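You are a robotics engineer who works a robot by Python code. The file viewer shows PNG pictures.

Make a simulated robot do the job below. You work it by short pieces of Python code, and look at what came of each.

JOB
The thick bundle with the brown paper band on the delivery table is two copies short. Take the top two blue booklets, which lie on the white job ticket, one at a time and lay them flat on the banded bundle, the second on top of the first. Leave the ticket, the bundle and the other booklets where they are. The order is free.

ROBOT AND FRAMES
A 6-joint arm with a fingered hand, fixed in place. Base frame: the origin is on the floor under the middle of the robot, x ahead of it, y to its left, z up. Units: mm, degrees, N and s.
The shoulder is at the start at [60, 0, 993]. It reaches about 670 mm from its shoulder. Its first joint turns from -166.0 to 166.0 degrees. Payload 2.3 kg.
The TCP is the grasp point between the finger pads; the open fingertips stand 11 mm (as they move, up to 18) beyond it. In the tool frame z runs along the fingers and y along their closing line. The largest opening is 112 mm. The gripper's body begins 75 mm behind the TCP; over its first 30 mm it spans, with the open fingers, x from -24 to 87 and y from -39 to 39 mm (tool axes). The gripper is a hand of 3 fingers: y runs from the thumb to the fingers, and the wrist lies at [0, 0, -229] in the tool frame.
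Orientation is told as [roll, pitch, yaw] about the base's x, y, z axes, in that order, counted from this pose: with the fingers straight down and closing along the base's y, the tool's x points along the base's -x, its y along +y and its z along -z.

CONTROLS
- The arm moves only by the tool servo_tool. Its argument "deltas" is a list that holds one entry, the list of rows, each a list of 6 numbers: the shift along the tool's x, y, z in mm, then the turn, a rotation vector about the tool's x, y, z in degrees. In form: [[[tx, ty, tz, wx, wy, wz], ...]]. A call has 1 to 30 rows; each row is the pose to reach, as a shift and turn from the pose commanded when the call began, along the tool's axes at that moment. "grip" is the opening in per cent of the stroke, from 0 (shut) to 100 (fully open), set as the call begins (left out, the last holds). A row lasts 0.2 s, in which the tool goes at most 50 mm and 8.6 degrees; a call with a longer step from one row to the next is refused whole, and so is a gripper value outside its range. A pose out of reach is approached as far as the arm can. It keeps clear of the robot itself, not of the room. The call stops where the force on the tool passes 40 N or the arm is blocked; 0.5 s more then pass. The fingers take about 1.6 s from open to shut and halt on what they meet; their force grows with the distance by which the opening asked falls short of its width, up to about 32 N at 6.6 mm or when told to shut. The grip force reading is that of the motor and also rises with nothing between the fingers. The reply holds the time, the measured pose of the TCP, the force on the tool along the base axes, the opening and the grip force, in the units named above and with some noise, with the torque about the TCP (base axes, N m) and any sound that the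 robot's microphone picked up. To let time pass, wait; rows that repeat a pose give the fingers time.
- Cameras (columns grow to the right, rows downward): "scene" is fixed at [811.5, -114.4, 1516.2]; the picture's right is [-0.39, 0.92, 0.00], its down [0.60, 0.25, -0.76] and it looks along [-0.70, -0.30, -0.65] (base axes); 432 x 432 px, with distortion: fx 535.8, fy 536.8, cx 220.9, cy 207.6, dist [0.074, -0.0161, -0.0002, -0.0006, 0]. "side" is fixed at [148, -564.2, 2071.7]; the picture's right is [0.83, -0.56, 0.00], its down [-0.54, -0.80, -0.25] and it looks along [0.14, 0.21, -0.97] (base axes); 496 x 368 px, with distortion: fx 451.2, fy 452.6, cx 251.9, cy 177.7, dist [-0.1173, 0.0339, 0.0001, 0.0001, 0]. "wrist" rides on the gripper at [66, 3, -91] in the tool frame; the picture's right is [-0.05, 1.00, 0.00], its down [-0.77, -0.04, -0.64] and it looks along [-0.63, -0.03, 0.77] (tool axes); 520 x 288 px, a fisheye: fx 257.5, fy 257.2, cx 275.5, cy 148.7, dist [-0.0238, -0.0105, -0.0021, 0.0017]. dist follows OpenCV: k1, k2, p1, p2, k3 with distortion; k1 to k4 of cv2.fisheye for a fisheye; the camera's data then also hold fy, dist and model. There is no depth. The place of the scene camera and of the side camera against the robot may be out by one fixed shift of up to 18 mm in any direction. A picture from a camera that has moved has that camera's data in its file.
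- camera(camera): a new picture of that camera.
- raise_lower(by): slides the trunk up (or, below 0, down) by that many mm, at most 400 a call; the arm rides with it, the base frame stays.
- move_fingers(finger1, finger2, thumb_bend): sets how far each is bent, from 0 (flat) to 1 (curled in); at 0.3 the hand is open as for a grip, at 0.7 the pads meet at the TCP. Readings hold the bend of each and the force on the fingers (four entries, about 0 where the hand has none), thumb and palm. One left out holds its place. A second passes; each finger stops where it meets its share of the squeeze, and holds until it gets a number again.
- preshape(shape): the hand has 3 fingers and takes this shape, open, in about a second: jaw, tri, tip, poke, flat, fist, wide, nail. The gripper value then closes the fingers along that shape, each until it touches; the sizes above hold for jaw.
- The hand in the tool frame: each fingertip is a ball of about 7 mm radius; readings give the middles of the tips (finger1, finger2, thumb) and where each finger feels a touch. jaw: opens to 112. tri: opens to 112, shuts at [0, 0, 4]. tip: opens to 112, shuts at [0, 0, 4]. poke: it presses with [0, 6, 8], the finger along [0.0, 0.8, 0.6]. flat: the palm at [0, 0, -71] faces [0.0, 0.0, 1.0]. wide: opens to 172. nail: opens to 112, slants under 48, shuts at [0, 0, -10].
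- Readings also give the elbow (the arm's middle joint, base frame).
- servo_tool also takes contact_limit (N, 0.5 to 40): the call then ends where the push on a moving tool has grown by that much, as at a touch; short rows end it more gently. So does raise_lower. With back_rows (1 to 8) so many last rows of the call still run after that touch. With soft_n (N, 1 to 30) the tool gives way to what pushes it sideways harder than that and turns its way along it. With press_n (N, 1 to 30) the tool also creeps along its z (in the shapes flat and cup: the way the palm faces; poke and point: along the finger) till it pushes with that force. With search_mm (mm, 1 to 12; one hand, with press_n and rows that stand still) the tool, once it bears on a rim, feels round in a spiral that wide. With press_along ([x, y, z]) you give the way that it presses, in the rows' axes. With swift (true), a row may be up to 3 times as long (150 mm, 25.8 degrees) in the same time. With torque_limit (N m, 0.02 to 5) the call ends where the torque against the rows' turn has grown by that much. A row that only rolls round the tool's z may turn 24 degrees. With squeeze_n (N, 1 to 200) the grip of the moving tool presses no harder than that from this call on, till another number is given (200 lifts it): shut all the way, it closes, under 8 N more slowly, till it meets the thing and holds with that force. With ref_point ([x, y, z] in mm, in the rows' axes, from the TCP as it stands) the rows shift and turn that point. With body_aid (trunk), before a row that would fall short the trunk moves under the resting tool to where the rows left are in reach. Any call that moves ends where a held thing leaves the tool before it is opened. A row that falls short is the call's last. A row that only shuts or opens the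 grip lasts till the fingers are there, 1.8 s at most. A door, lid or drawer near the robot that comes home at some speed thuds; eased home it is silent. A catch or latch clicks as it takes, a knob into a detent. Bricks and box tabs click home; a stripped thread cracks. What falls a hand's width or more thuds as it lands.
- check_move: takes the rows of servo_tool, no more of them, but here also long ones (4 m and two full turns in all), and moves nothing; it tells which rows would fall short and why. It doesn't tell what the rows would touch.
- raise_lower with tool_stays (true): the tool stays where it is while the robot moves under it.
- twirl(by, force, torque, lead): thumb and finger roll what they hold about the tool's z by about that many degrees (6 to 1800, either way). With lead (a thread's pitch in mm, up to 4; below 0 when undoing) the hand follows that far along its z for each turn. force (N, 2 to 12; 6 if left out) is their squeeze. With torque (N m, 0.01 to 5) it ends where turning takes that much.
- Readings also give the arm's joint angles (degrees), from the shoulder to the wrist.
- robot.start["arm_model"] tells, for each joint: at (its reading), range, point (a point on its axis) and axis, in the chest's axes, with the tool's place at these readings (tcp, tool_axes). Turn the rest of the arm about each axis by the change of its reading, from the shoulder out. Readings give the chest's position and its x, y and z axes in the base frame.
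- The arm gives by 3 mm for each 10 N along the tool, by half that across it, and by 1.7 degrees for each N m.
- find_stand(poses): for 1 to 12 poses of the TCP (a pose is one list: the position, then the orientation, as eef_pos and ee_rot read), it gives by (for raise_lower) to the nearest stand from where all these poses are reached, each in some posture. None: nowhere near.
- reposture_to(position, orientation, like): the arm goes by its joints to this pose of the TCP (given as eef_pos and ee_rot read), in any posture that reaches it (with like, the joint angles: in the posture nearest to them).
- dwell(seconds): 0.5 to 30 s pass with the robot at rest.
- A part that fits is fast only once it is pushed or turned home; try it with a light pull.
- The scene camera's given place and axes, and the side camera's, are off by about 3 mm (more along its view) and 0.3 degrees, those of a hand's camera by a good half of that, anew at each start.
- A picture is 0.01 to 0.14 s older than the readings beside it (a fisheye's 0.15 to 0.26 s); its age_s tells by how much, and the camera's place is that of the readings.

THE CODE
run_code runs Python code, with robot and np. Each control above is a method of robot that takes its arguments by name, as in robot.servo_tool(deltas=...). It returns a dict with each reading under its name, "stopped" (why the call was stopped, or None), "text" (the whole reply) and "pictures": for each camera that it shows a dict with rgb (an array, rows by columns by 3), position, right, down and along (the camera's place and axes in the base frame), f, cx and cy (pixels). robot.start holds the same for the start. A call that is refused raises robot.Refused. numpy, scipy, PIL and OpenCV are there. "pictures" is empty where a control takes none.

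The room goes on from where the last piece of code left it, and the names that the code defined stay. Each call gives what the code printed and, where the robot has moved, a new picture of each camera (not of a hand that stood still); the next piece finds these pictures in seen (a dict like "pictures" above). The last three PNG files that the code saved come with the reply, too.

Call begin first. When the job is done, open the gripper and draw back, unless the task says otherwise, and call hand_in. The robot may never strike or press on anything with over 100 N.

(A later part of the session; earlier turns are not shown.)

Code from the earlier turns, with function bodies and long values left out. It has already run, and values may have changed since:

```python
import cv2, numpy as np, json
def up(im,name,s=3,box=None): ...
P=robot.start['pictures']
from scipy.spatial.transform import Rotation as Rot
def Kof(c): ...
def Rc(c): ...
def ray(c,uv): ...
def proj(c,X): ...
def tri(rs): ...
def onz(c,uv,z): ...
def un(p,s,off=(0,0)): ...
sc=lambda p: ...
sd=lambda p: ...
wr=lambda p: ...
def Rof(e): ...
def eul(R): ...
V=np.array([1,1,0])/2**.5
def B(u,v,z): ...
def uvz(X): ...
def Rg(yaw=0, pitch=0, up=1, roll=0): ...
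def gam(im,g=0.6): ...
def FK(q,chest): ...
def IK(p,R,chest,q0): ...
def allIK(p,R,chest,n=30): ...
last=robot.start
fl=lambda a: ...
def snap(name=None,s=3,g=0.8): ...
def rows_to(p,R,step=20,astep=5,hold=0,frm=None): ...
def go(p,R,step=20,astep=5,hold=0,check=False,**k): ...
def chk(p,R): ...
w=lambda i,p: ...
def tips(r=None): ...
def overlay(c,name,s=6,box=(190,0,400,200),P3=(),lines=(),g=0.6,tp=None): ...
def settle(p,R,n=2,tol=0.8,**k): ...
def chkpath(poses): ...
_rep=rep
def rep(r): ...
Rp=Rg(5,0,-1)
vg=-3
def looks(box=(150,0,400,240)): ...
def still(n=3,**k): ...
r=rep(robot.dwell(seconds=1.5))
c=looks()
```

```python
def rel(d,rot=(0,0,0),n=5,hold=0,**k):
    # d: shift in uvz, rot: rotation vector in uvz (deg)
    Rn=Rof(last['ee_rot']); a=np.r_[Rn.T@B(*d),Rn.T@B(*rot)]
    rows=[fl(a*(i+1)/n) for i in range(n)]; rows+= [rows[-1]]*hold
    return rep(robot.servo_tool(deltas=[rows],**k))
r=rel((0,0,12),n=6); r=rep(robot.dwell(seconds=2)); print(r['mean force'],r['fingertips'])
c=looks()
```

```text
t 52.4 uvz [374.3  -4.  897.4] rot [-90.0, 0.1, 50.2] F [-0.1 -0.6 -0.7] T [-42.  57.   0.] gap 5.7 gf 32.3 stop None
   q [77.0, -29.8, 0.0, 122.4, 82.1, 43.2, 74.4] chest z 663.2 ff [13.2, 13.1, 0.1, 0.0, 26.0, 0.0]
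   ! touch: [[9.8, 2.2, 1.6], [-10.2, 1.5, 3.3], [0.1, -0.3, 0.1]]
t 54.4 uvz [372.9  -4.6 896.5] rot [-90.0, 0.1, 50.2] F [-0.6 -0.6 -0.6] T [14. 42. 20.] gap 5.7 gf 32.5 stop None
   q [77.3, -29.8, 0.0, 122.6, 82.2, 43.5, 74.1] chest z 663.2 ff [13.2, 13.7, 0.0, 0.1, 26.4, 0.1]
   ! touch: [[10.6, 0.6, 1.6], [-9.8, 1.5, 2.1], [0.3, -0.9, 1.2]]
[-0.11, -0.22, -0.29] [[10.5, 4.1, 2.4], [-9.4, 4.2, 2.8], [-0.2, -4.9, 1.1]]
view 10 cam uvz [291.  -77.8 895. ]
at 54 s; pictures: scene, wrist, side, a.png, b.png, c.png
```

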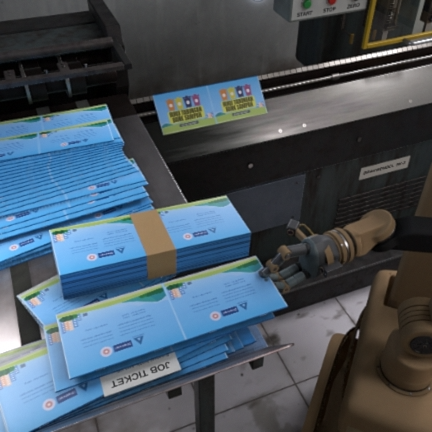

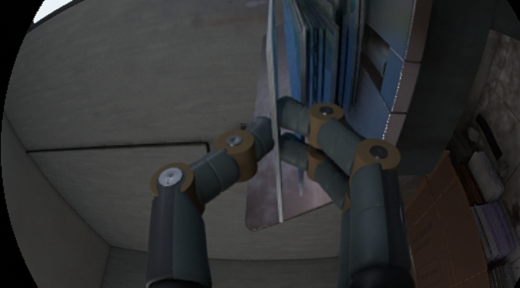

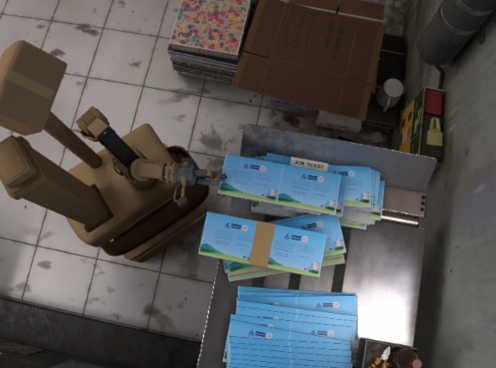

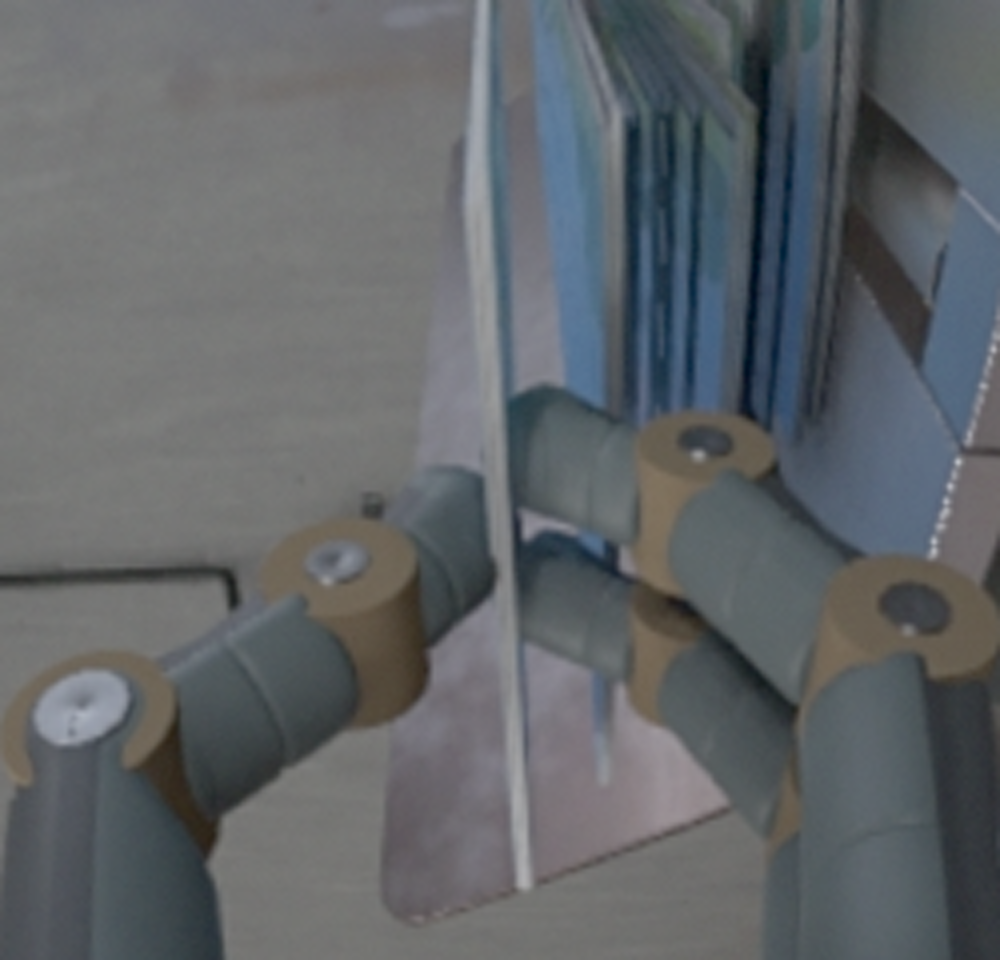

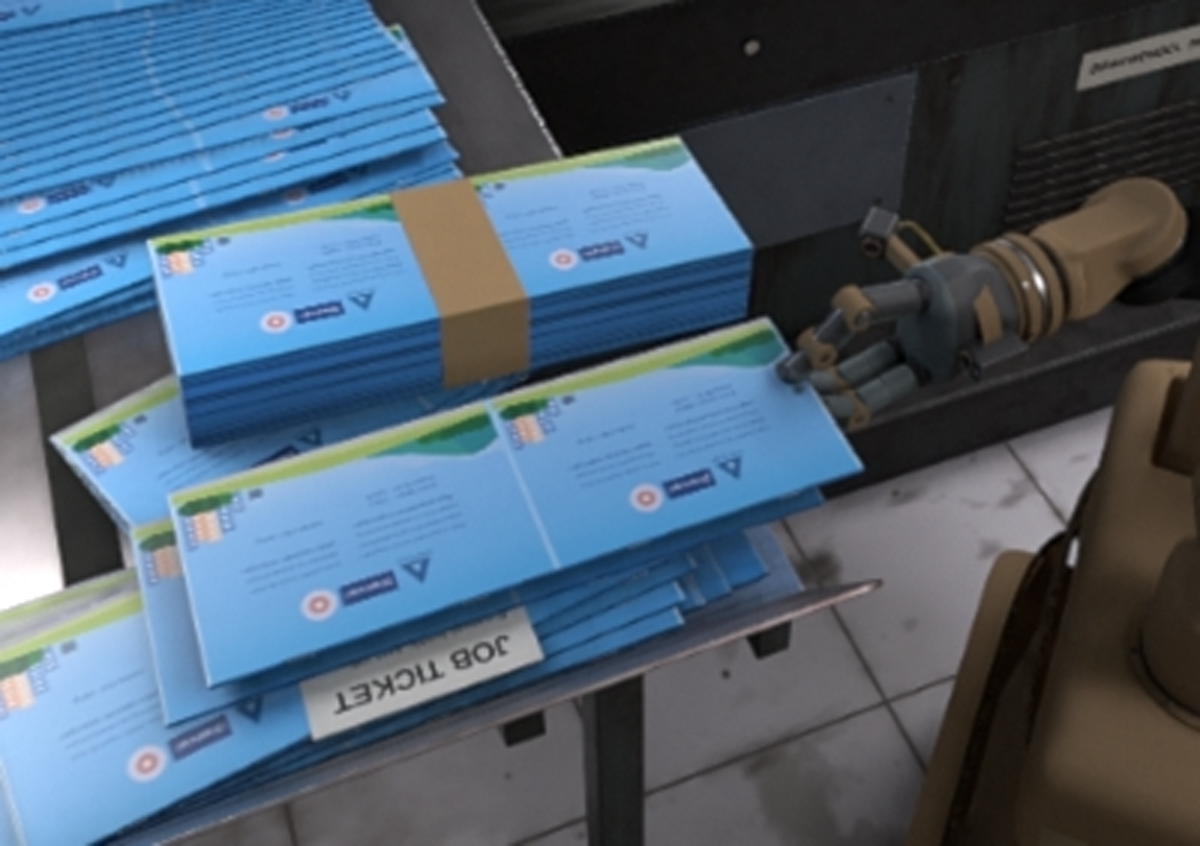

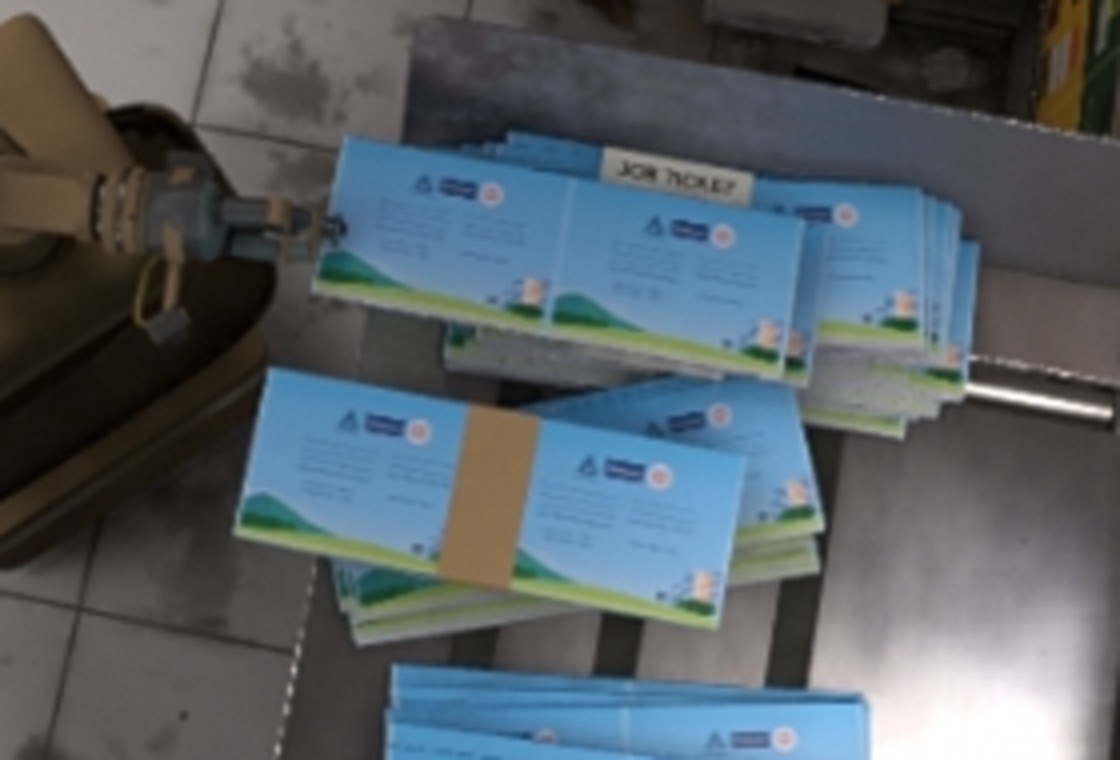

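```python
Rq=Rg(5,0,-1); Rq=Rot.from_rotvec(-V*np.radians(4)).as_matrix()@Rq
r=go(B(372,-4,940),Rq,step=5,astep=0.6)
r=go(B(336,-170,935),Rq,step=8,check=True)
r=rep(robot.dwell(seconds=1)); c=looks()
```

```text
t 56.5 uvz [374.7  -3.5 940.2] rot [-93.9, 0.2, 50.1] F [ 0.2 -0.2 -0.3] T [ -0.  42. -30.] gap 5.7 gf 31.9 stop None
   q [76.7, -28.5, 0.0, 114.4, 80.0, 42.7, 80.3] chest z 663.2 ff [13.3, 13.6, 0.0, 0.0, 26.5, 0.0]
   ! touch: [[9.7, 2.4, 1.9], [-10.2, 1.8, 2.2], [0.3, -0.9, 1.0]]
every row is in reach
fingertips at the last pose, as now bent (base frame): [[112.0, -366.0, 930.0], [126.0, -351.0, 930.0], [118.0, -357.0, 940.0]]
t 61.9 uvz [ 335.5 -169.3  936.9] rot [-94.0, 0.2, 49.6] F [ 0.1 -0.6 -0.8] T [ 14.  99. -30.] gap 5.7 gf 32.3 stop None
   q [118.8, -0.4, 0.0, 90.8, 65.8, 94.0, 60.3] chest z 663.2 ff [13.4, 13.6, 0.1, 0.0, 26.6, 0.0]
   ! touch: [[9.8, 2.1, 1.8], [-10.2, 1.6, 2.2], [-0.4, -0.6, 0.8]]
t 62.9 uvz [ 335.6 -169.3  936.8] rot [-94.0, 0.2, 49.6] F [-0.2 -0.2  0. ] T [-21.  35.  10.] gap 5.7 gf 32.4 stop None
   q [118.8, -0.4, 0.0, 90.8, 65.9, 94.0, 60.3] chest z 663.2 ff [13.3, 13.6, 0.0, 0.0, 26.6, 0.0]
   ! touch: [[10.3, 1.8, 2.4], [-9.5, 1.7, 2.0], [-0.5, -0.7, 0.7]]
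view 11 cam uvz [ 251.7 -242.7  928.5]
at 63 s; pictures: scene, wrist, side, a.png, b.png, c.png
```

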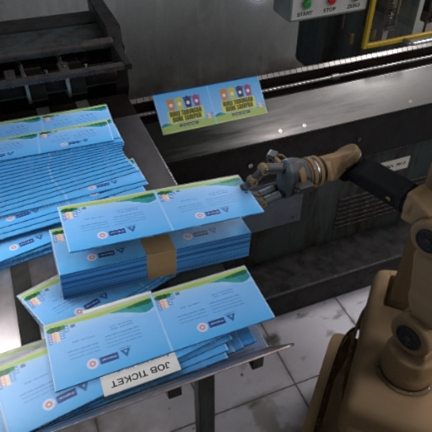

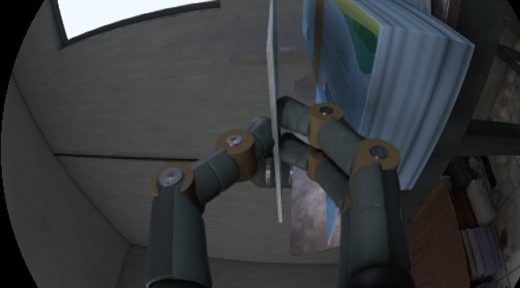

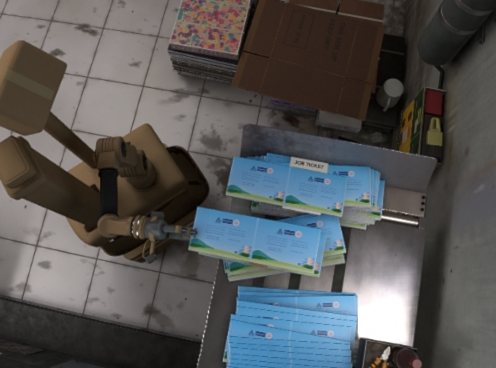

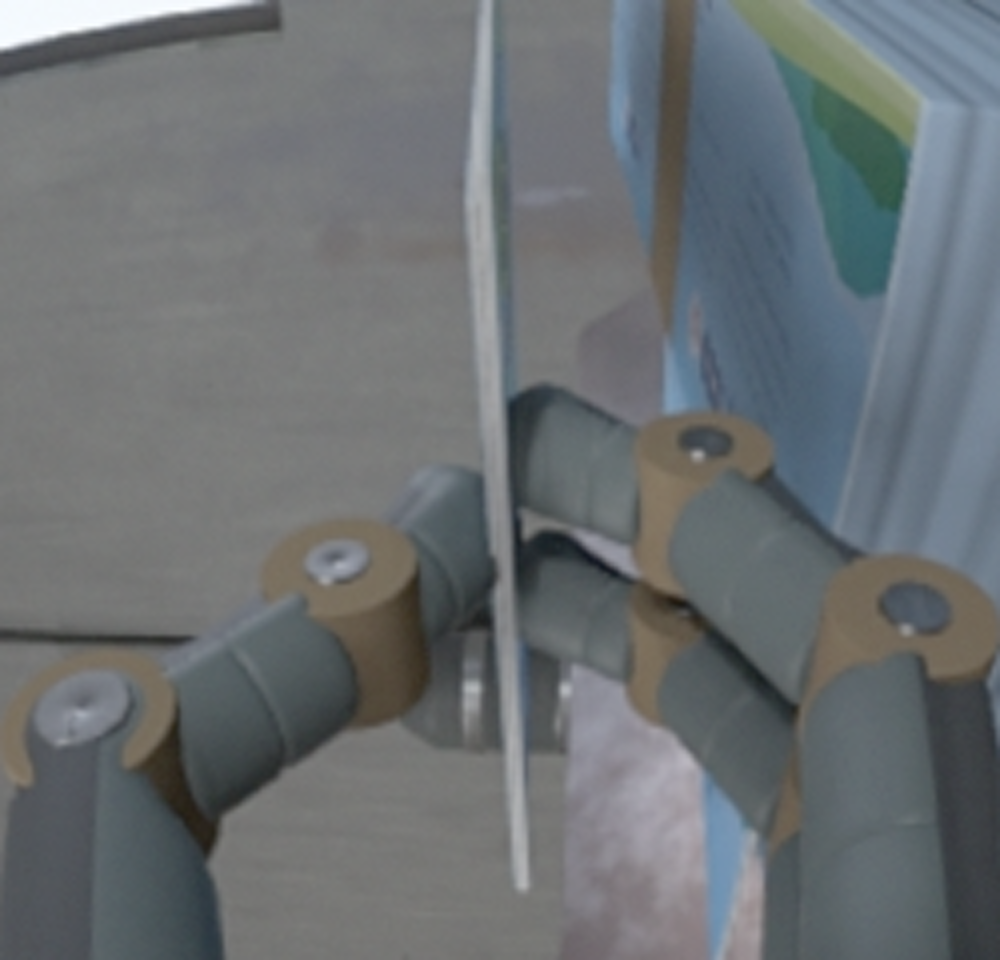

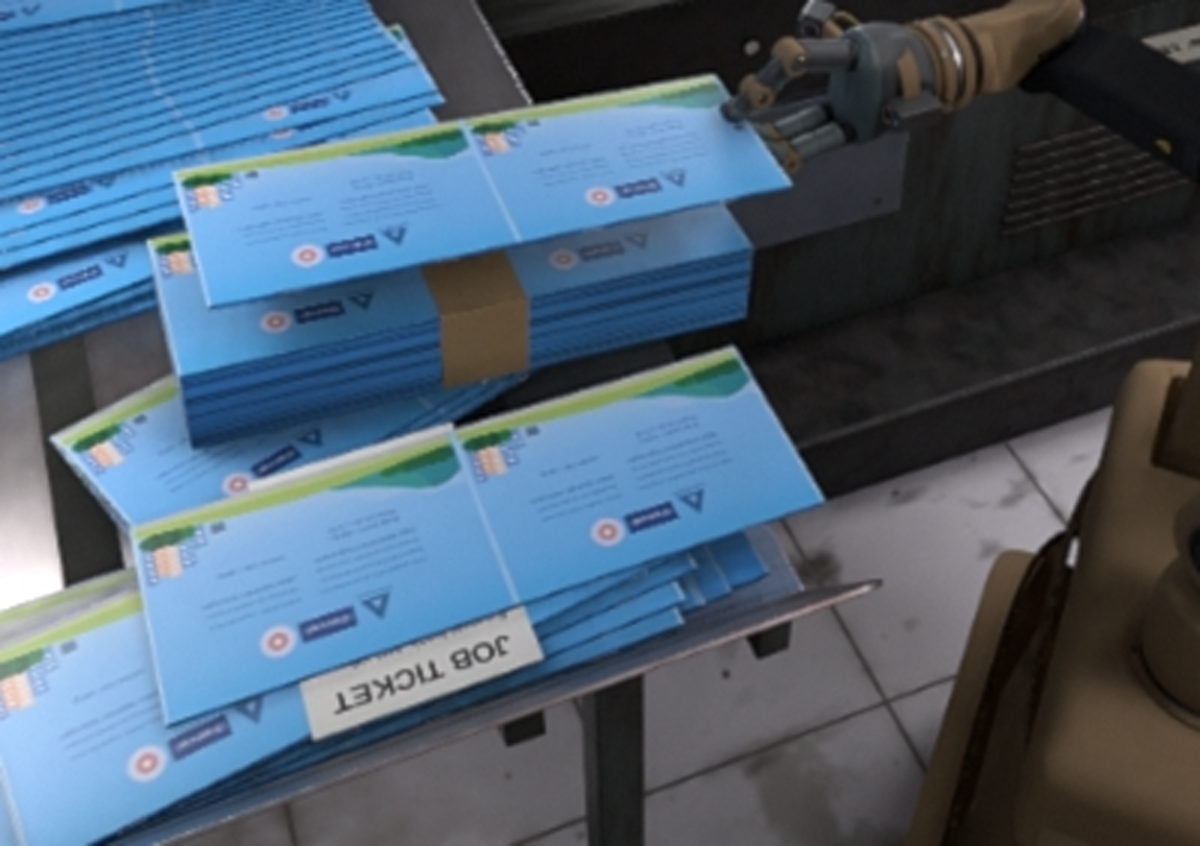

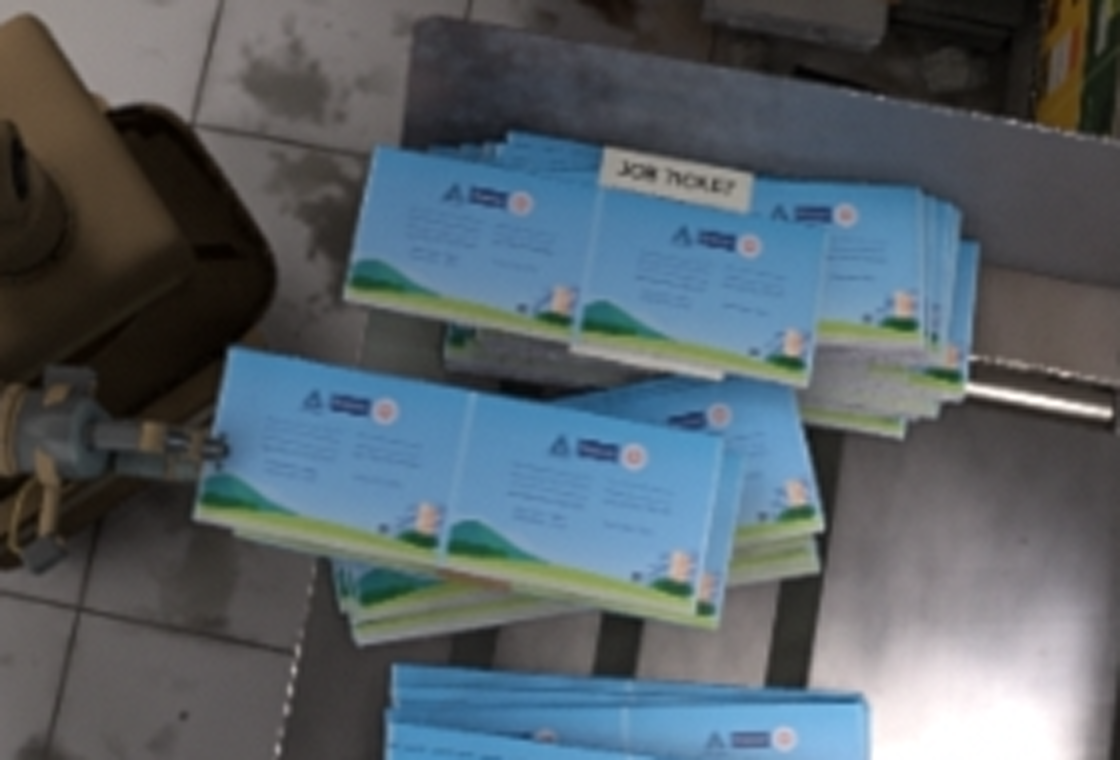

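```python
s3=lambda p:ray(P['scene'],un(p,3,(0,150))); d4=lambda p:ray(P['side'],un(p,4,(140,120)))
for k,(a,b) in {'A':((173,172),(696,614)),'B':((714,74),(194,519)),'C':((793,185),(229,348)),'D':((208,307),(725,437)),'bA':((147,240),(718,629)),'2A':((131,526),(808,386)),'2B':((735,345),(345,298)),'2C':((824,500),(376,146)),'2D':((165,725),(829,229))}.items():
    X,e=tri([s3(a),d4(b)]); print(k,uvz(X),e)
r=go(B(335.5,-170,906),Rq,step=4,contact_limit=3)
r=rep(robot.dwell(seconds=1)); c=looks()
```

```text
A [ 646.6 -219.6  954.8] [3.9, 3.9]
B [ 329.4 -220.2  931.9] [3.9, 3.9]
C [ 328.3 -109.6  931.4] [4.7, 4.7]
D [ 647.1 -109.2  955.5] [4.0, 4.0]
bA [ 668.  -223.3  909.7] [4.4, 4.4]
2A [705.8 -52.7 882.3] [3.9, 3.9]
2B [388.9 -52.7 881.7] [3.4, 3.4]
2C [388.5  56.7 878.2] [4.1, 4.1]
2D [706.   58.  879.8] [4.6, 4.6]
t 64.9 uvz [ 336.2 -168.9  904.9] rot [-94.1, 0.2, 50.2] F [-0.6  0.8  0.7] T [-7. 35.  0.] gap 5.2 gf 32.2 stop None
   q [118.8, -0.3, 0.0, 99.4, 66.9, 95.6, 50.9] chest z 663.2 ff [12.6, 13.9, 0.0, 0.1, 26.2, 0.0]
   ! touch: [[10.0, 0.9, 2.0], [-10.6, 1.0, 1.5], [0.0, 0.0, 1.1]]
t 65.9 uvz [ 336.2 -169.6  905. ] rot [-94.0, 0.2, 50.2] F [ 0.1  0.3 -0.4] T [ -7.  35. -10.] gap 5.2 gf 32.2 stop None
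   q [118.9, -0.2, 0.0, 99.1, 66.8, 95.7, 51.0] chest z 663.2 ff [12.7, 13.8, 0.0, 0.0, 26.2, 0.0]
   ! touch: [[9.4, 0.8, 2.3], [-9.6, 1.3, 2.6], [0.5, -1.8, 0.5]]
view 12 cam uvz [ 252.2 -243.2  895.9]
at 66 s; pictures: scene, wrist, side, a.png, b.png, c.png
```

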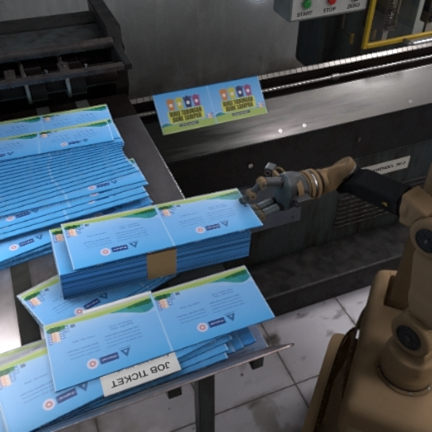

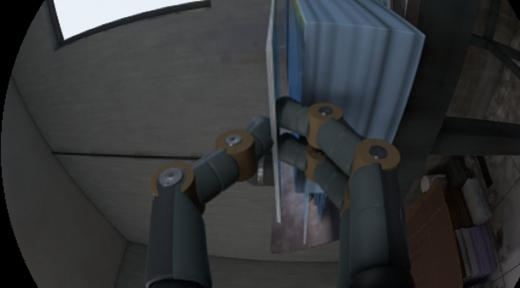

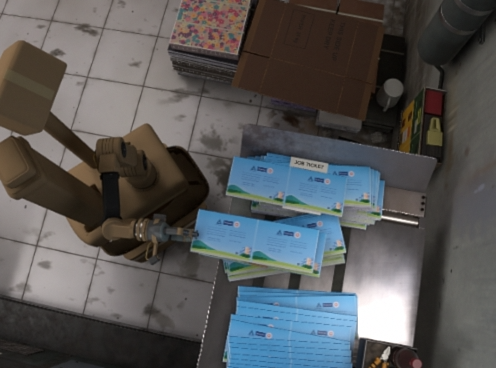

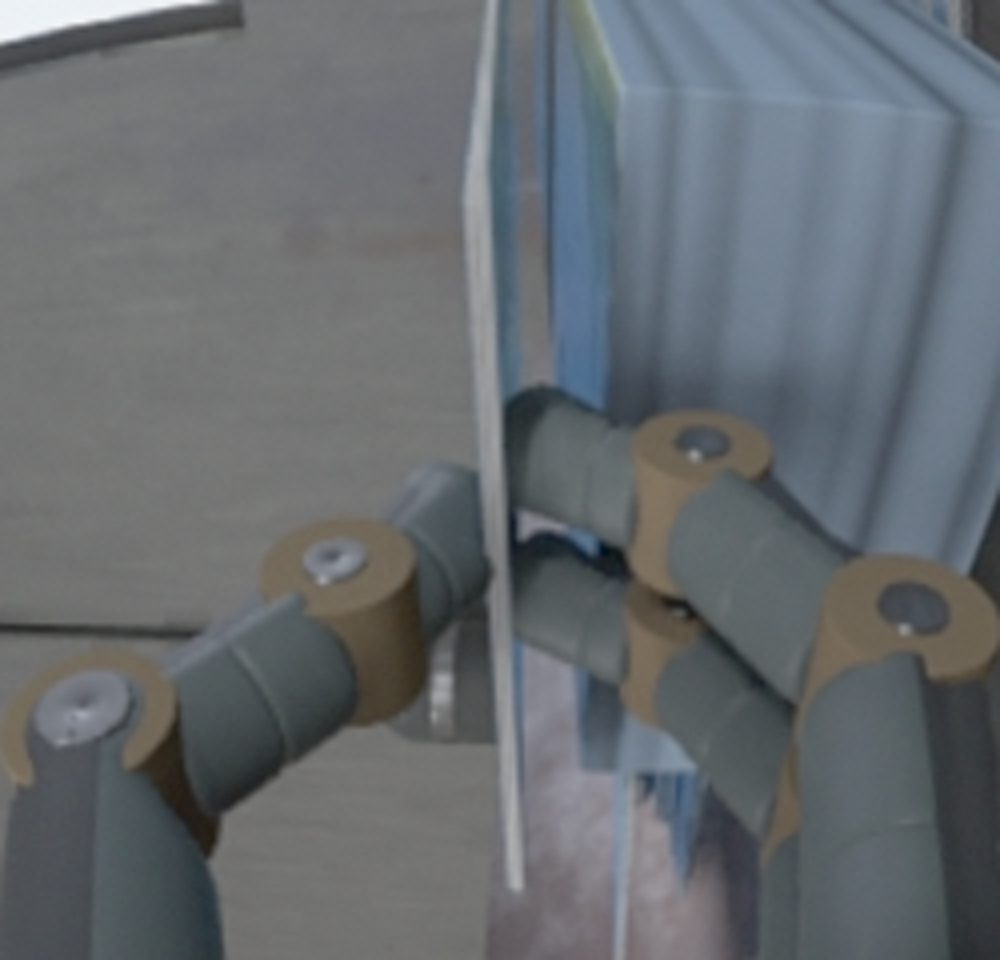

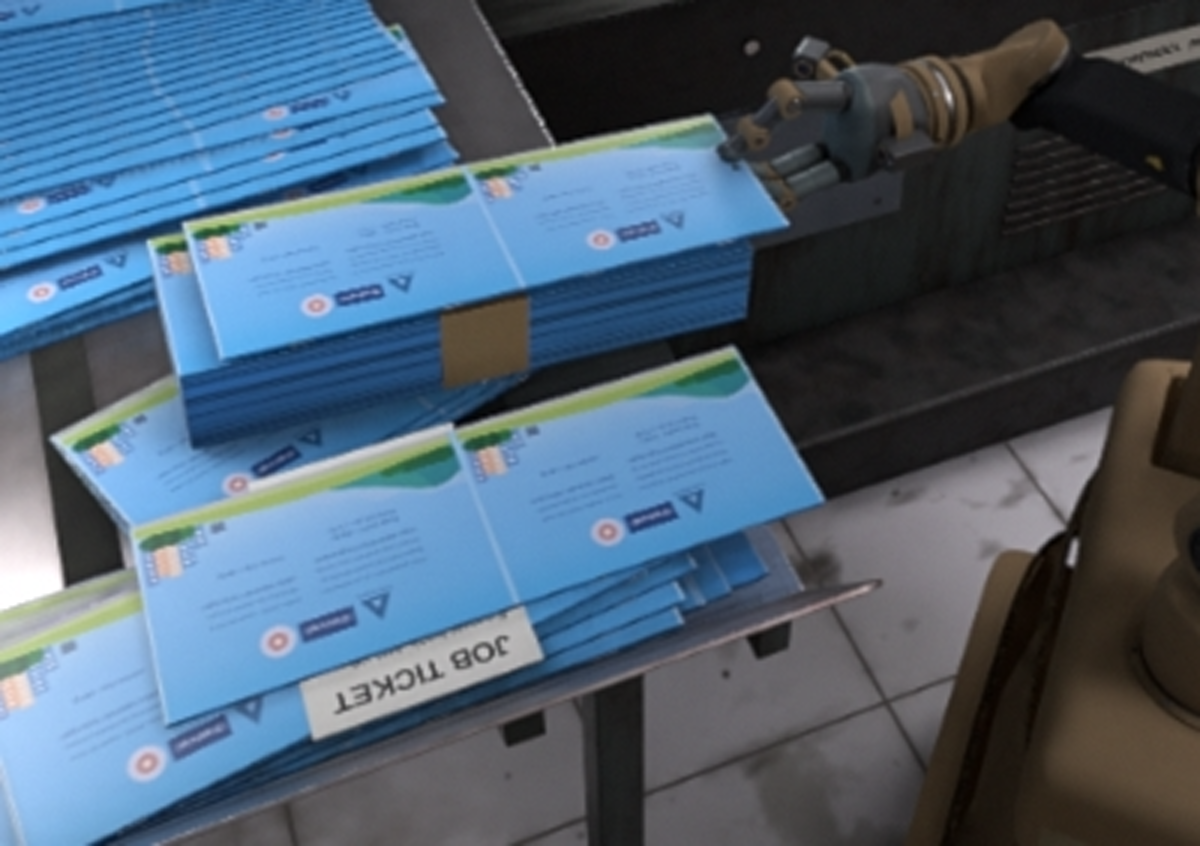

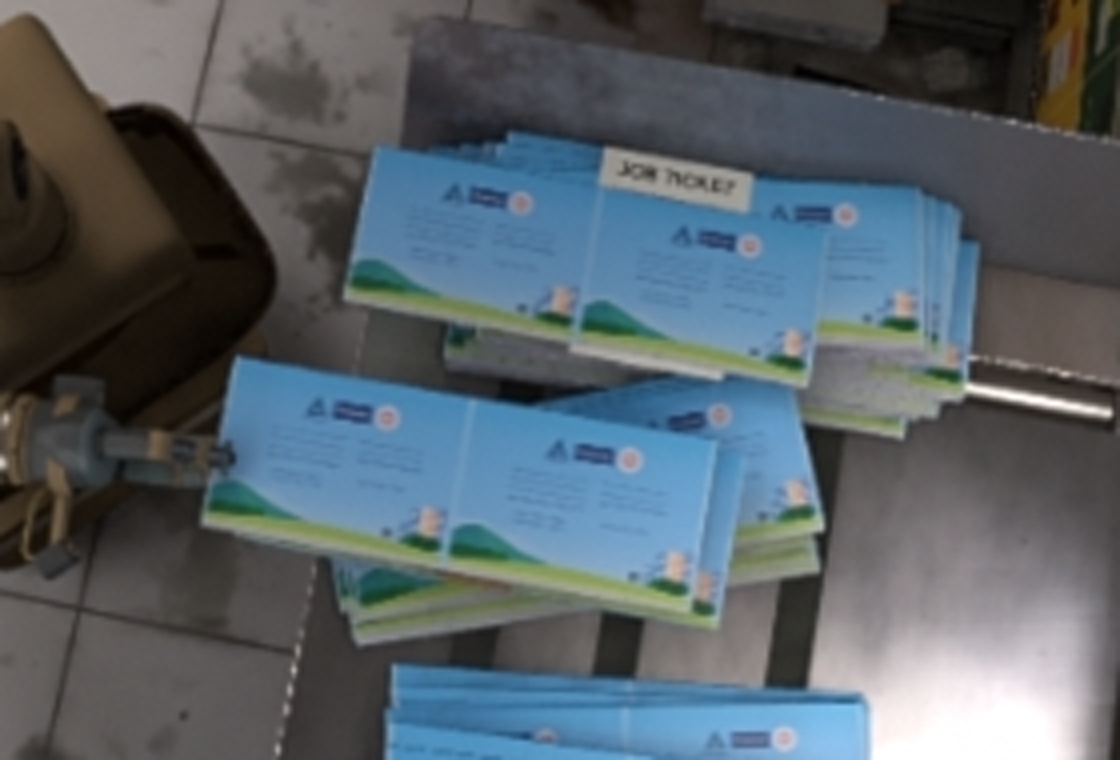

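```python
for k,(a,b) in {'A':((183,223),(690,612)),'B':((711,114),(201,524)),'C':((789,225),(237,356)),'D':((221,360),(717,440))}.items():
    X,e=tri([s3(a),d4(b)]); print(k,uvz(X),e)
r=rel((0,-1.5,-7),(1.4,0,-0.8),n=5,contact_limit=3)
r=rep(robot.dwell(seconds=1)); print(r['mean force']); c=looks()
```

```text
A [ 647.5 -216.8  920.8] [4.5, 4.5]
B [ 330.2 -220.6  901.2] [4.3, 4.3]
C [ 329.8 -109.   902.3] [4.4, 4.4]
D [ 647.  -106.3  920.8] [4.3, 4.3]
t 67.1 uvz [ 335.  -170.8  898.3] rot [-94.0, -0.9, 49.7] F [-0.   0.3  0.3] T [35. 49. 20.] gap 5.2 gf 31.5 stop None
   q [118.9, -0.6, 0.0, 101.5, 67.5, 95.2, 50.3] chest z 663.2 ff [12.7, 13.8, 0.0, 0.1, 26.2, 0.0]
   ! touch: [[10.1, 1.7, 1.9], [-10.0, 1.5, 1.9], [0.2, -1.8, 0.8]]
t 68.1 uvz [ 335.  -170.8  898.3] rot [-94.2, -0.9, 49.6] F [-0.4  0.4 -0.1] T [-28.  57.  20.] gap 5.2 gf 31.9 stop None
   q [118.9, -0.6, 0.0, 101.4, 67.4, 95.2, 50.3] chest z 663.2 ff [12.7, 13.9, 0.0, 0.0, 26.2, 0.1]
   ! touch: [[10.1, 1.5, 2.5], [-9.1, 1.2, 2.5], [-0.5, -0.9, 1.5]]
[0.21, 0.22, -0.55]
view 13 cam uvz [ 250.3 -244.   888.9]
at 68 s; pictures: scene, wrist, side, a.png, b.png, c.png
```

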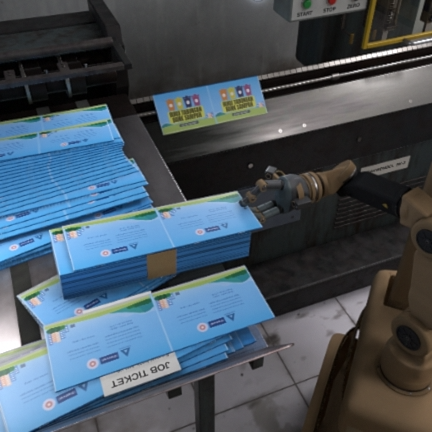

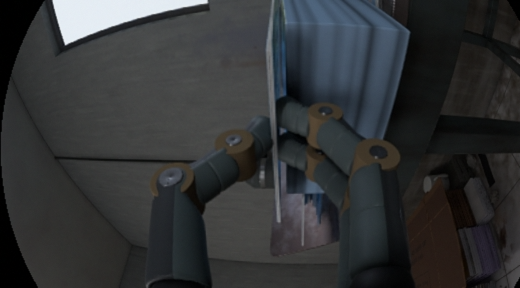

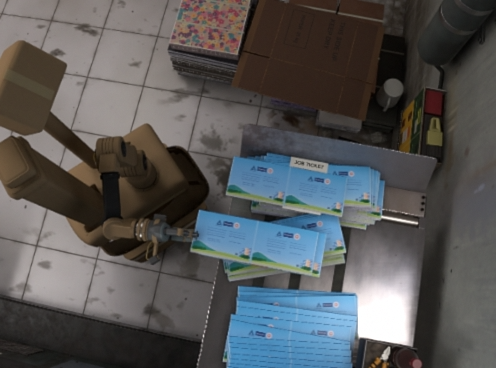

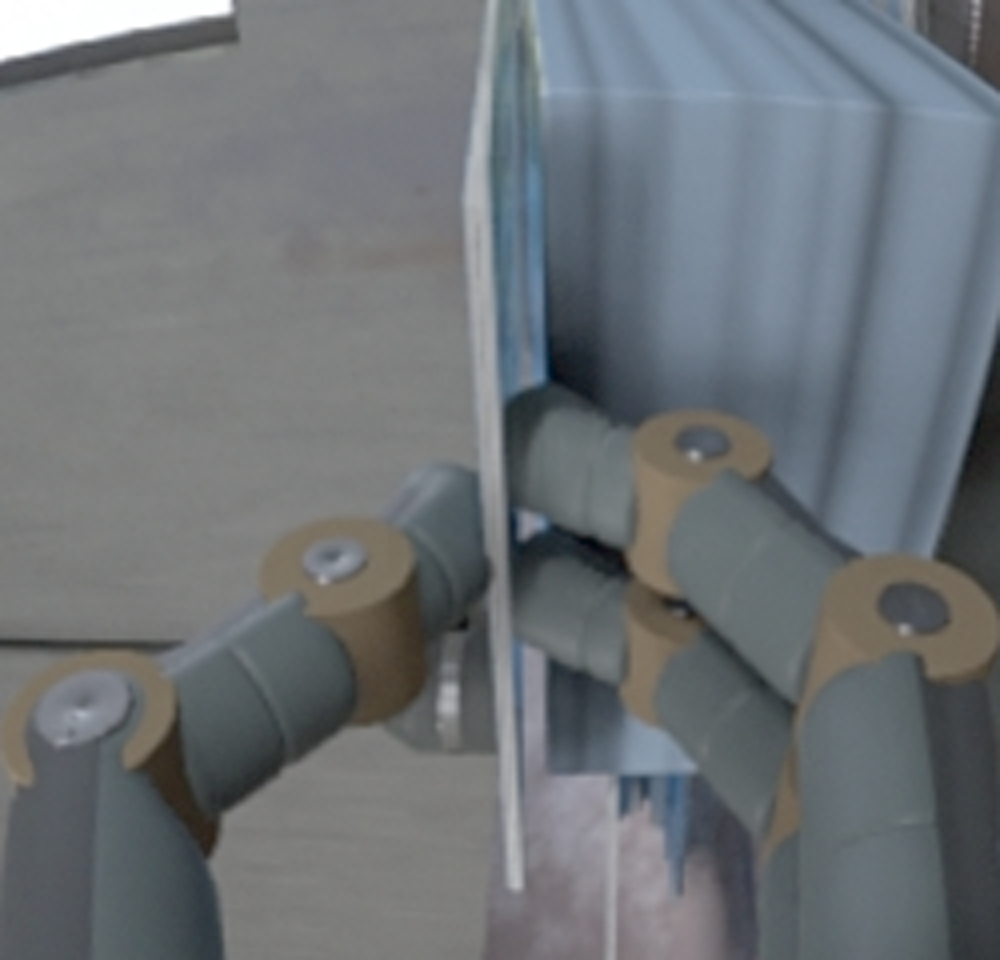

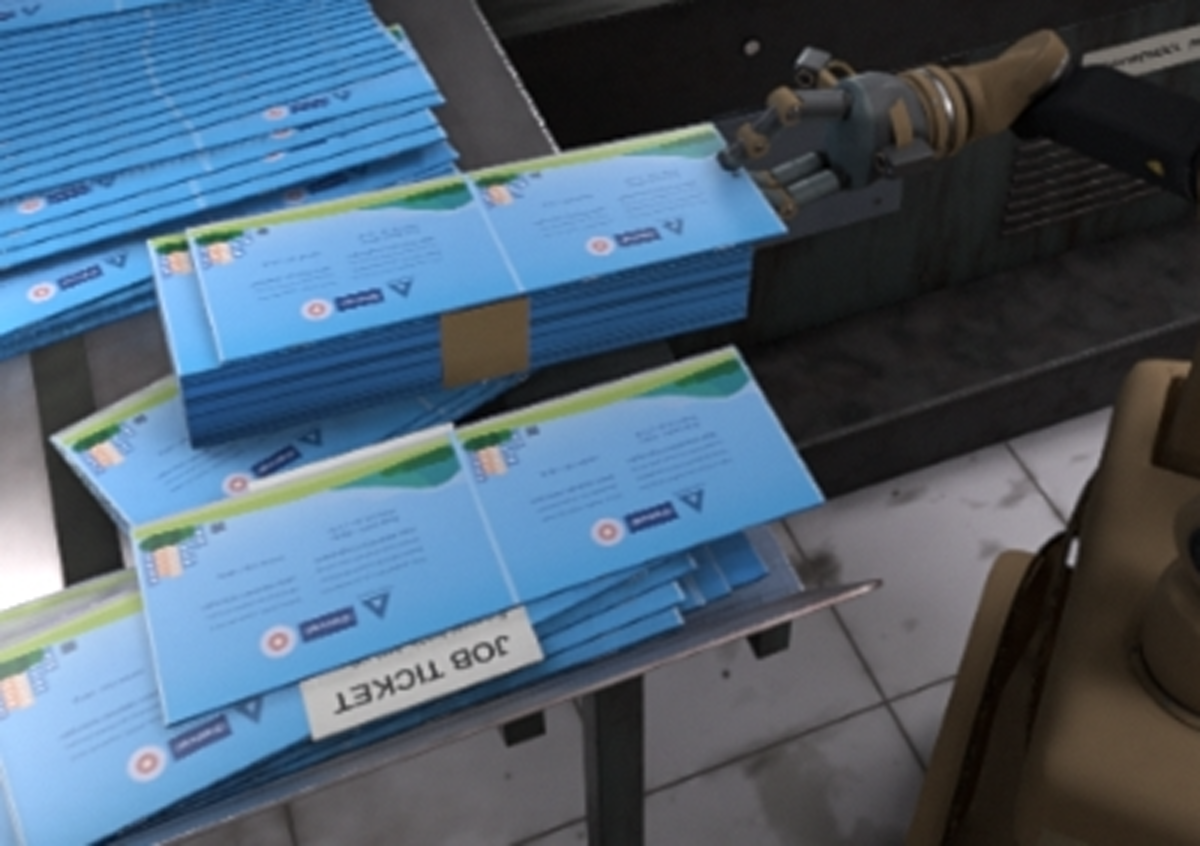

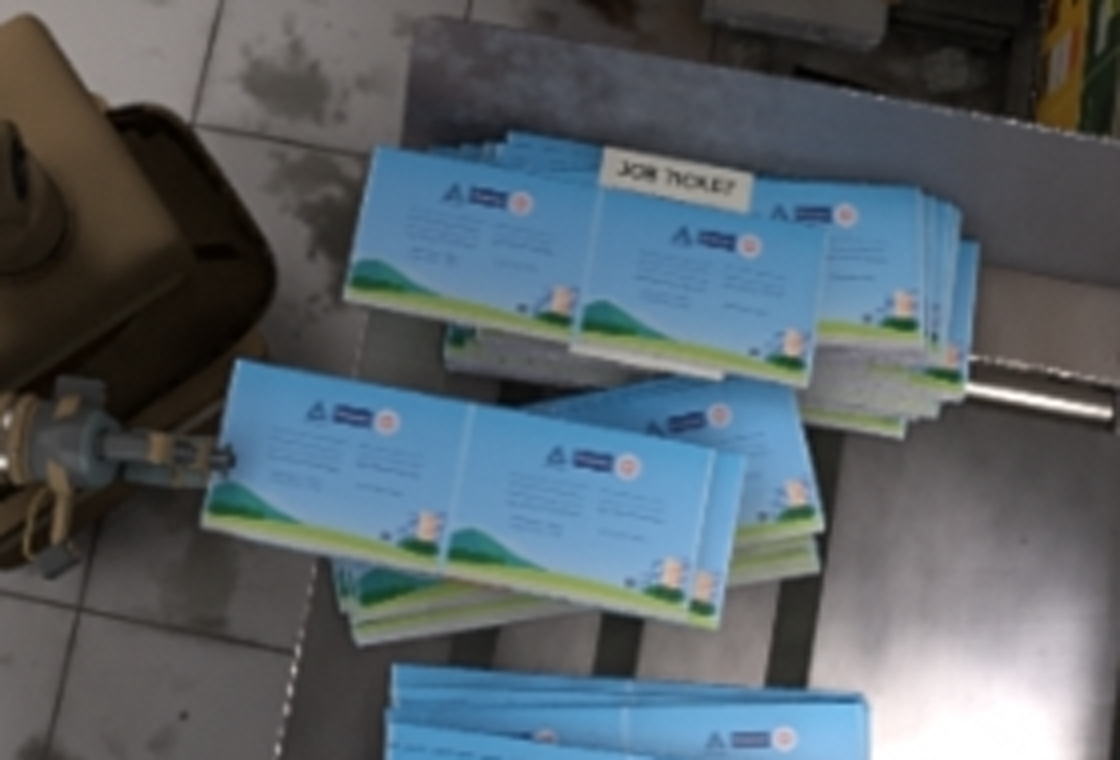

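```python
r=rel((0,0,-3.5),n=4,contact_limit=2.5)
c=snap(); overlay(c,'d.png',s=4,box=(150,0,400,240))
r=still(3,grip=10)
r=still(2,grip=20)
c=snap(); overlay(c,'d.png',s=4,box=(150,0,400,240))
r=rel((-30,-2,-2),n=6,contact_limit=3)
c=looks()
```

```text
t 69.2 uvz [ 335.9 -171.5  895.1] rot [-94.1, -1.0, 49.6] F [ 0.4  0.1 -0.4] T [35. 35. 70.] gap 5.2 gf 31.7 stop None
   q [118.9, -0.6, 0.0, 102.6, 67.7, 95.3, 49.1] chest z 663.2 ff [13.1, 13.6, 0.0, 0.0, 26.3, 0.0]
   ! touch: [[9.8, 1.7, 2.0], [-9.3, 1.2, 2.0], [0.3, -1.2, 1.1]]
view 14 cam uvz [ 251.4 -242.5  884. ]
t 70.9 uvz [ 336.  -171.4  895.1] rot [-94.2, -0.8, 49.7] F [-0.4 -0.1  0.4] T [  0.  14. -40.] gap 10.6 gf 0.0 stop None
   q [118.8, -0.6, 0.0, 102.6, 67.7, 95.3, 49.0] chest z 663.2 ff [0.1, 0.1, 0.0, 0.0, 0.0, 0.0]
t 71.9 uvz [ 336.  -171.4  895.1] rot [-94.1, -1.0, 49.6] F [ 1.3 -0.2  0.7] T [ 14.  14. -20.] gap 22.3 gf 0.0 stop None
   q [118.8, -0.6, 0.0, 102.6, 67.7, 95.3, 49.0] chest z 663.2 ff [0.1, 0.0, 0.1, 0.1, 0.0, 0.1]
view 15 cam uvz [ 251.7 -242.6  883.9]
t 73.6 uvz [ 304.1 -173.6  890.6] rot [-94.3, -1.0, 49.6] F [ 0.3  0.7 -0.8] T [-28. -14.  20.] gap 22.3 gf 0.1 stop None
   q [126.2, -1.7, 0.0, 104.5, 61.8, 105.0, 44.7] chest z 663.2 ff [0.2, 0.1, 0.0, 0.0, 0.0, 0.0]
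view 16 cam uvz [ 220.1 -246.   882.3]
at 74 s; pictures: scene, wrist, side, a.png, b.png, c.png
```

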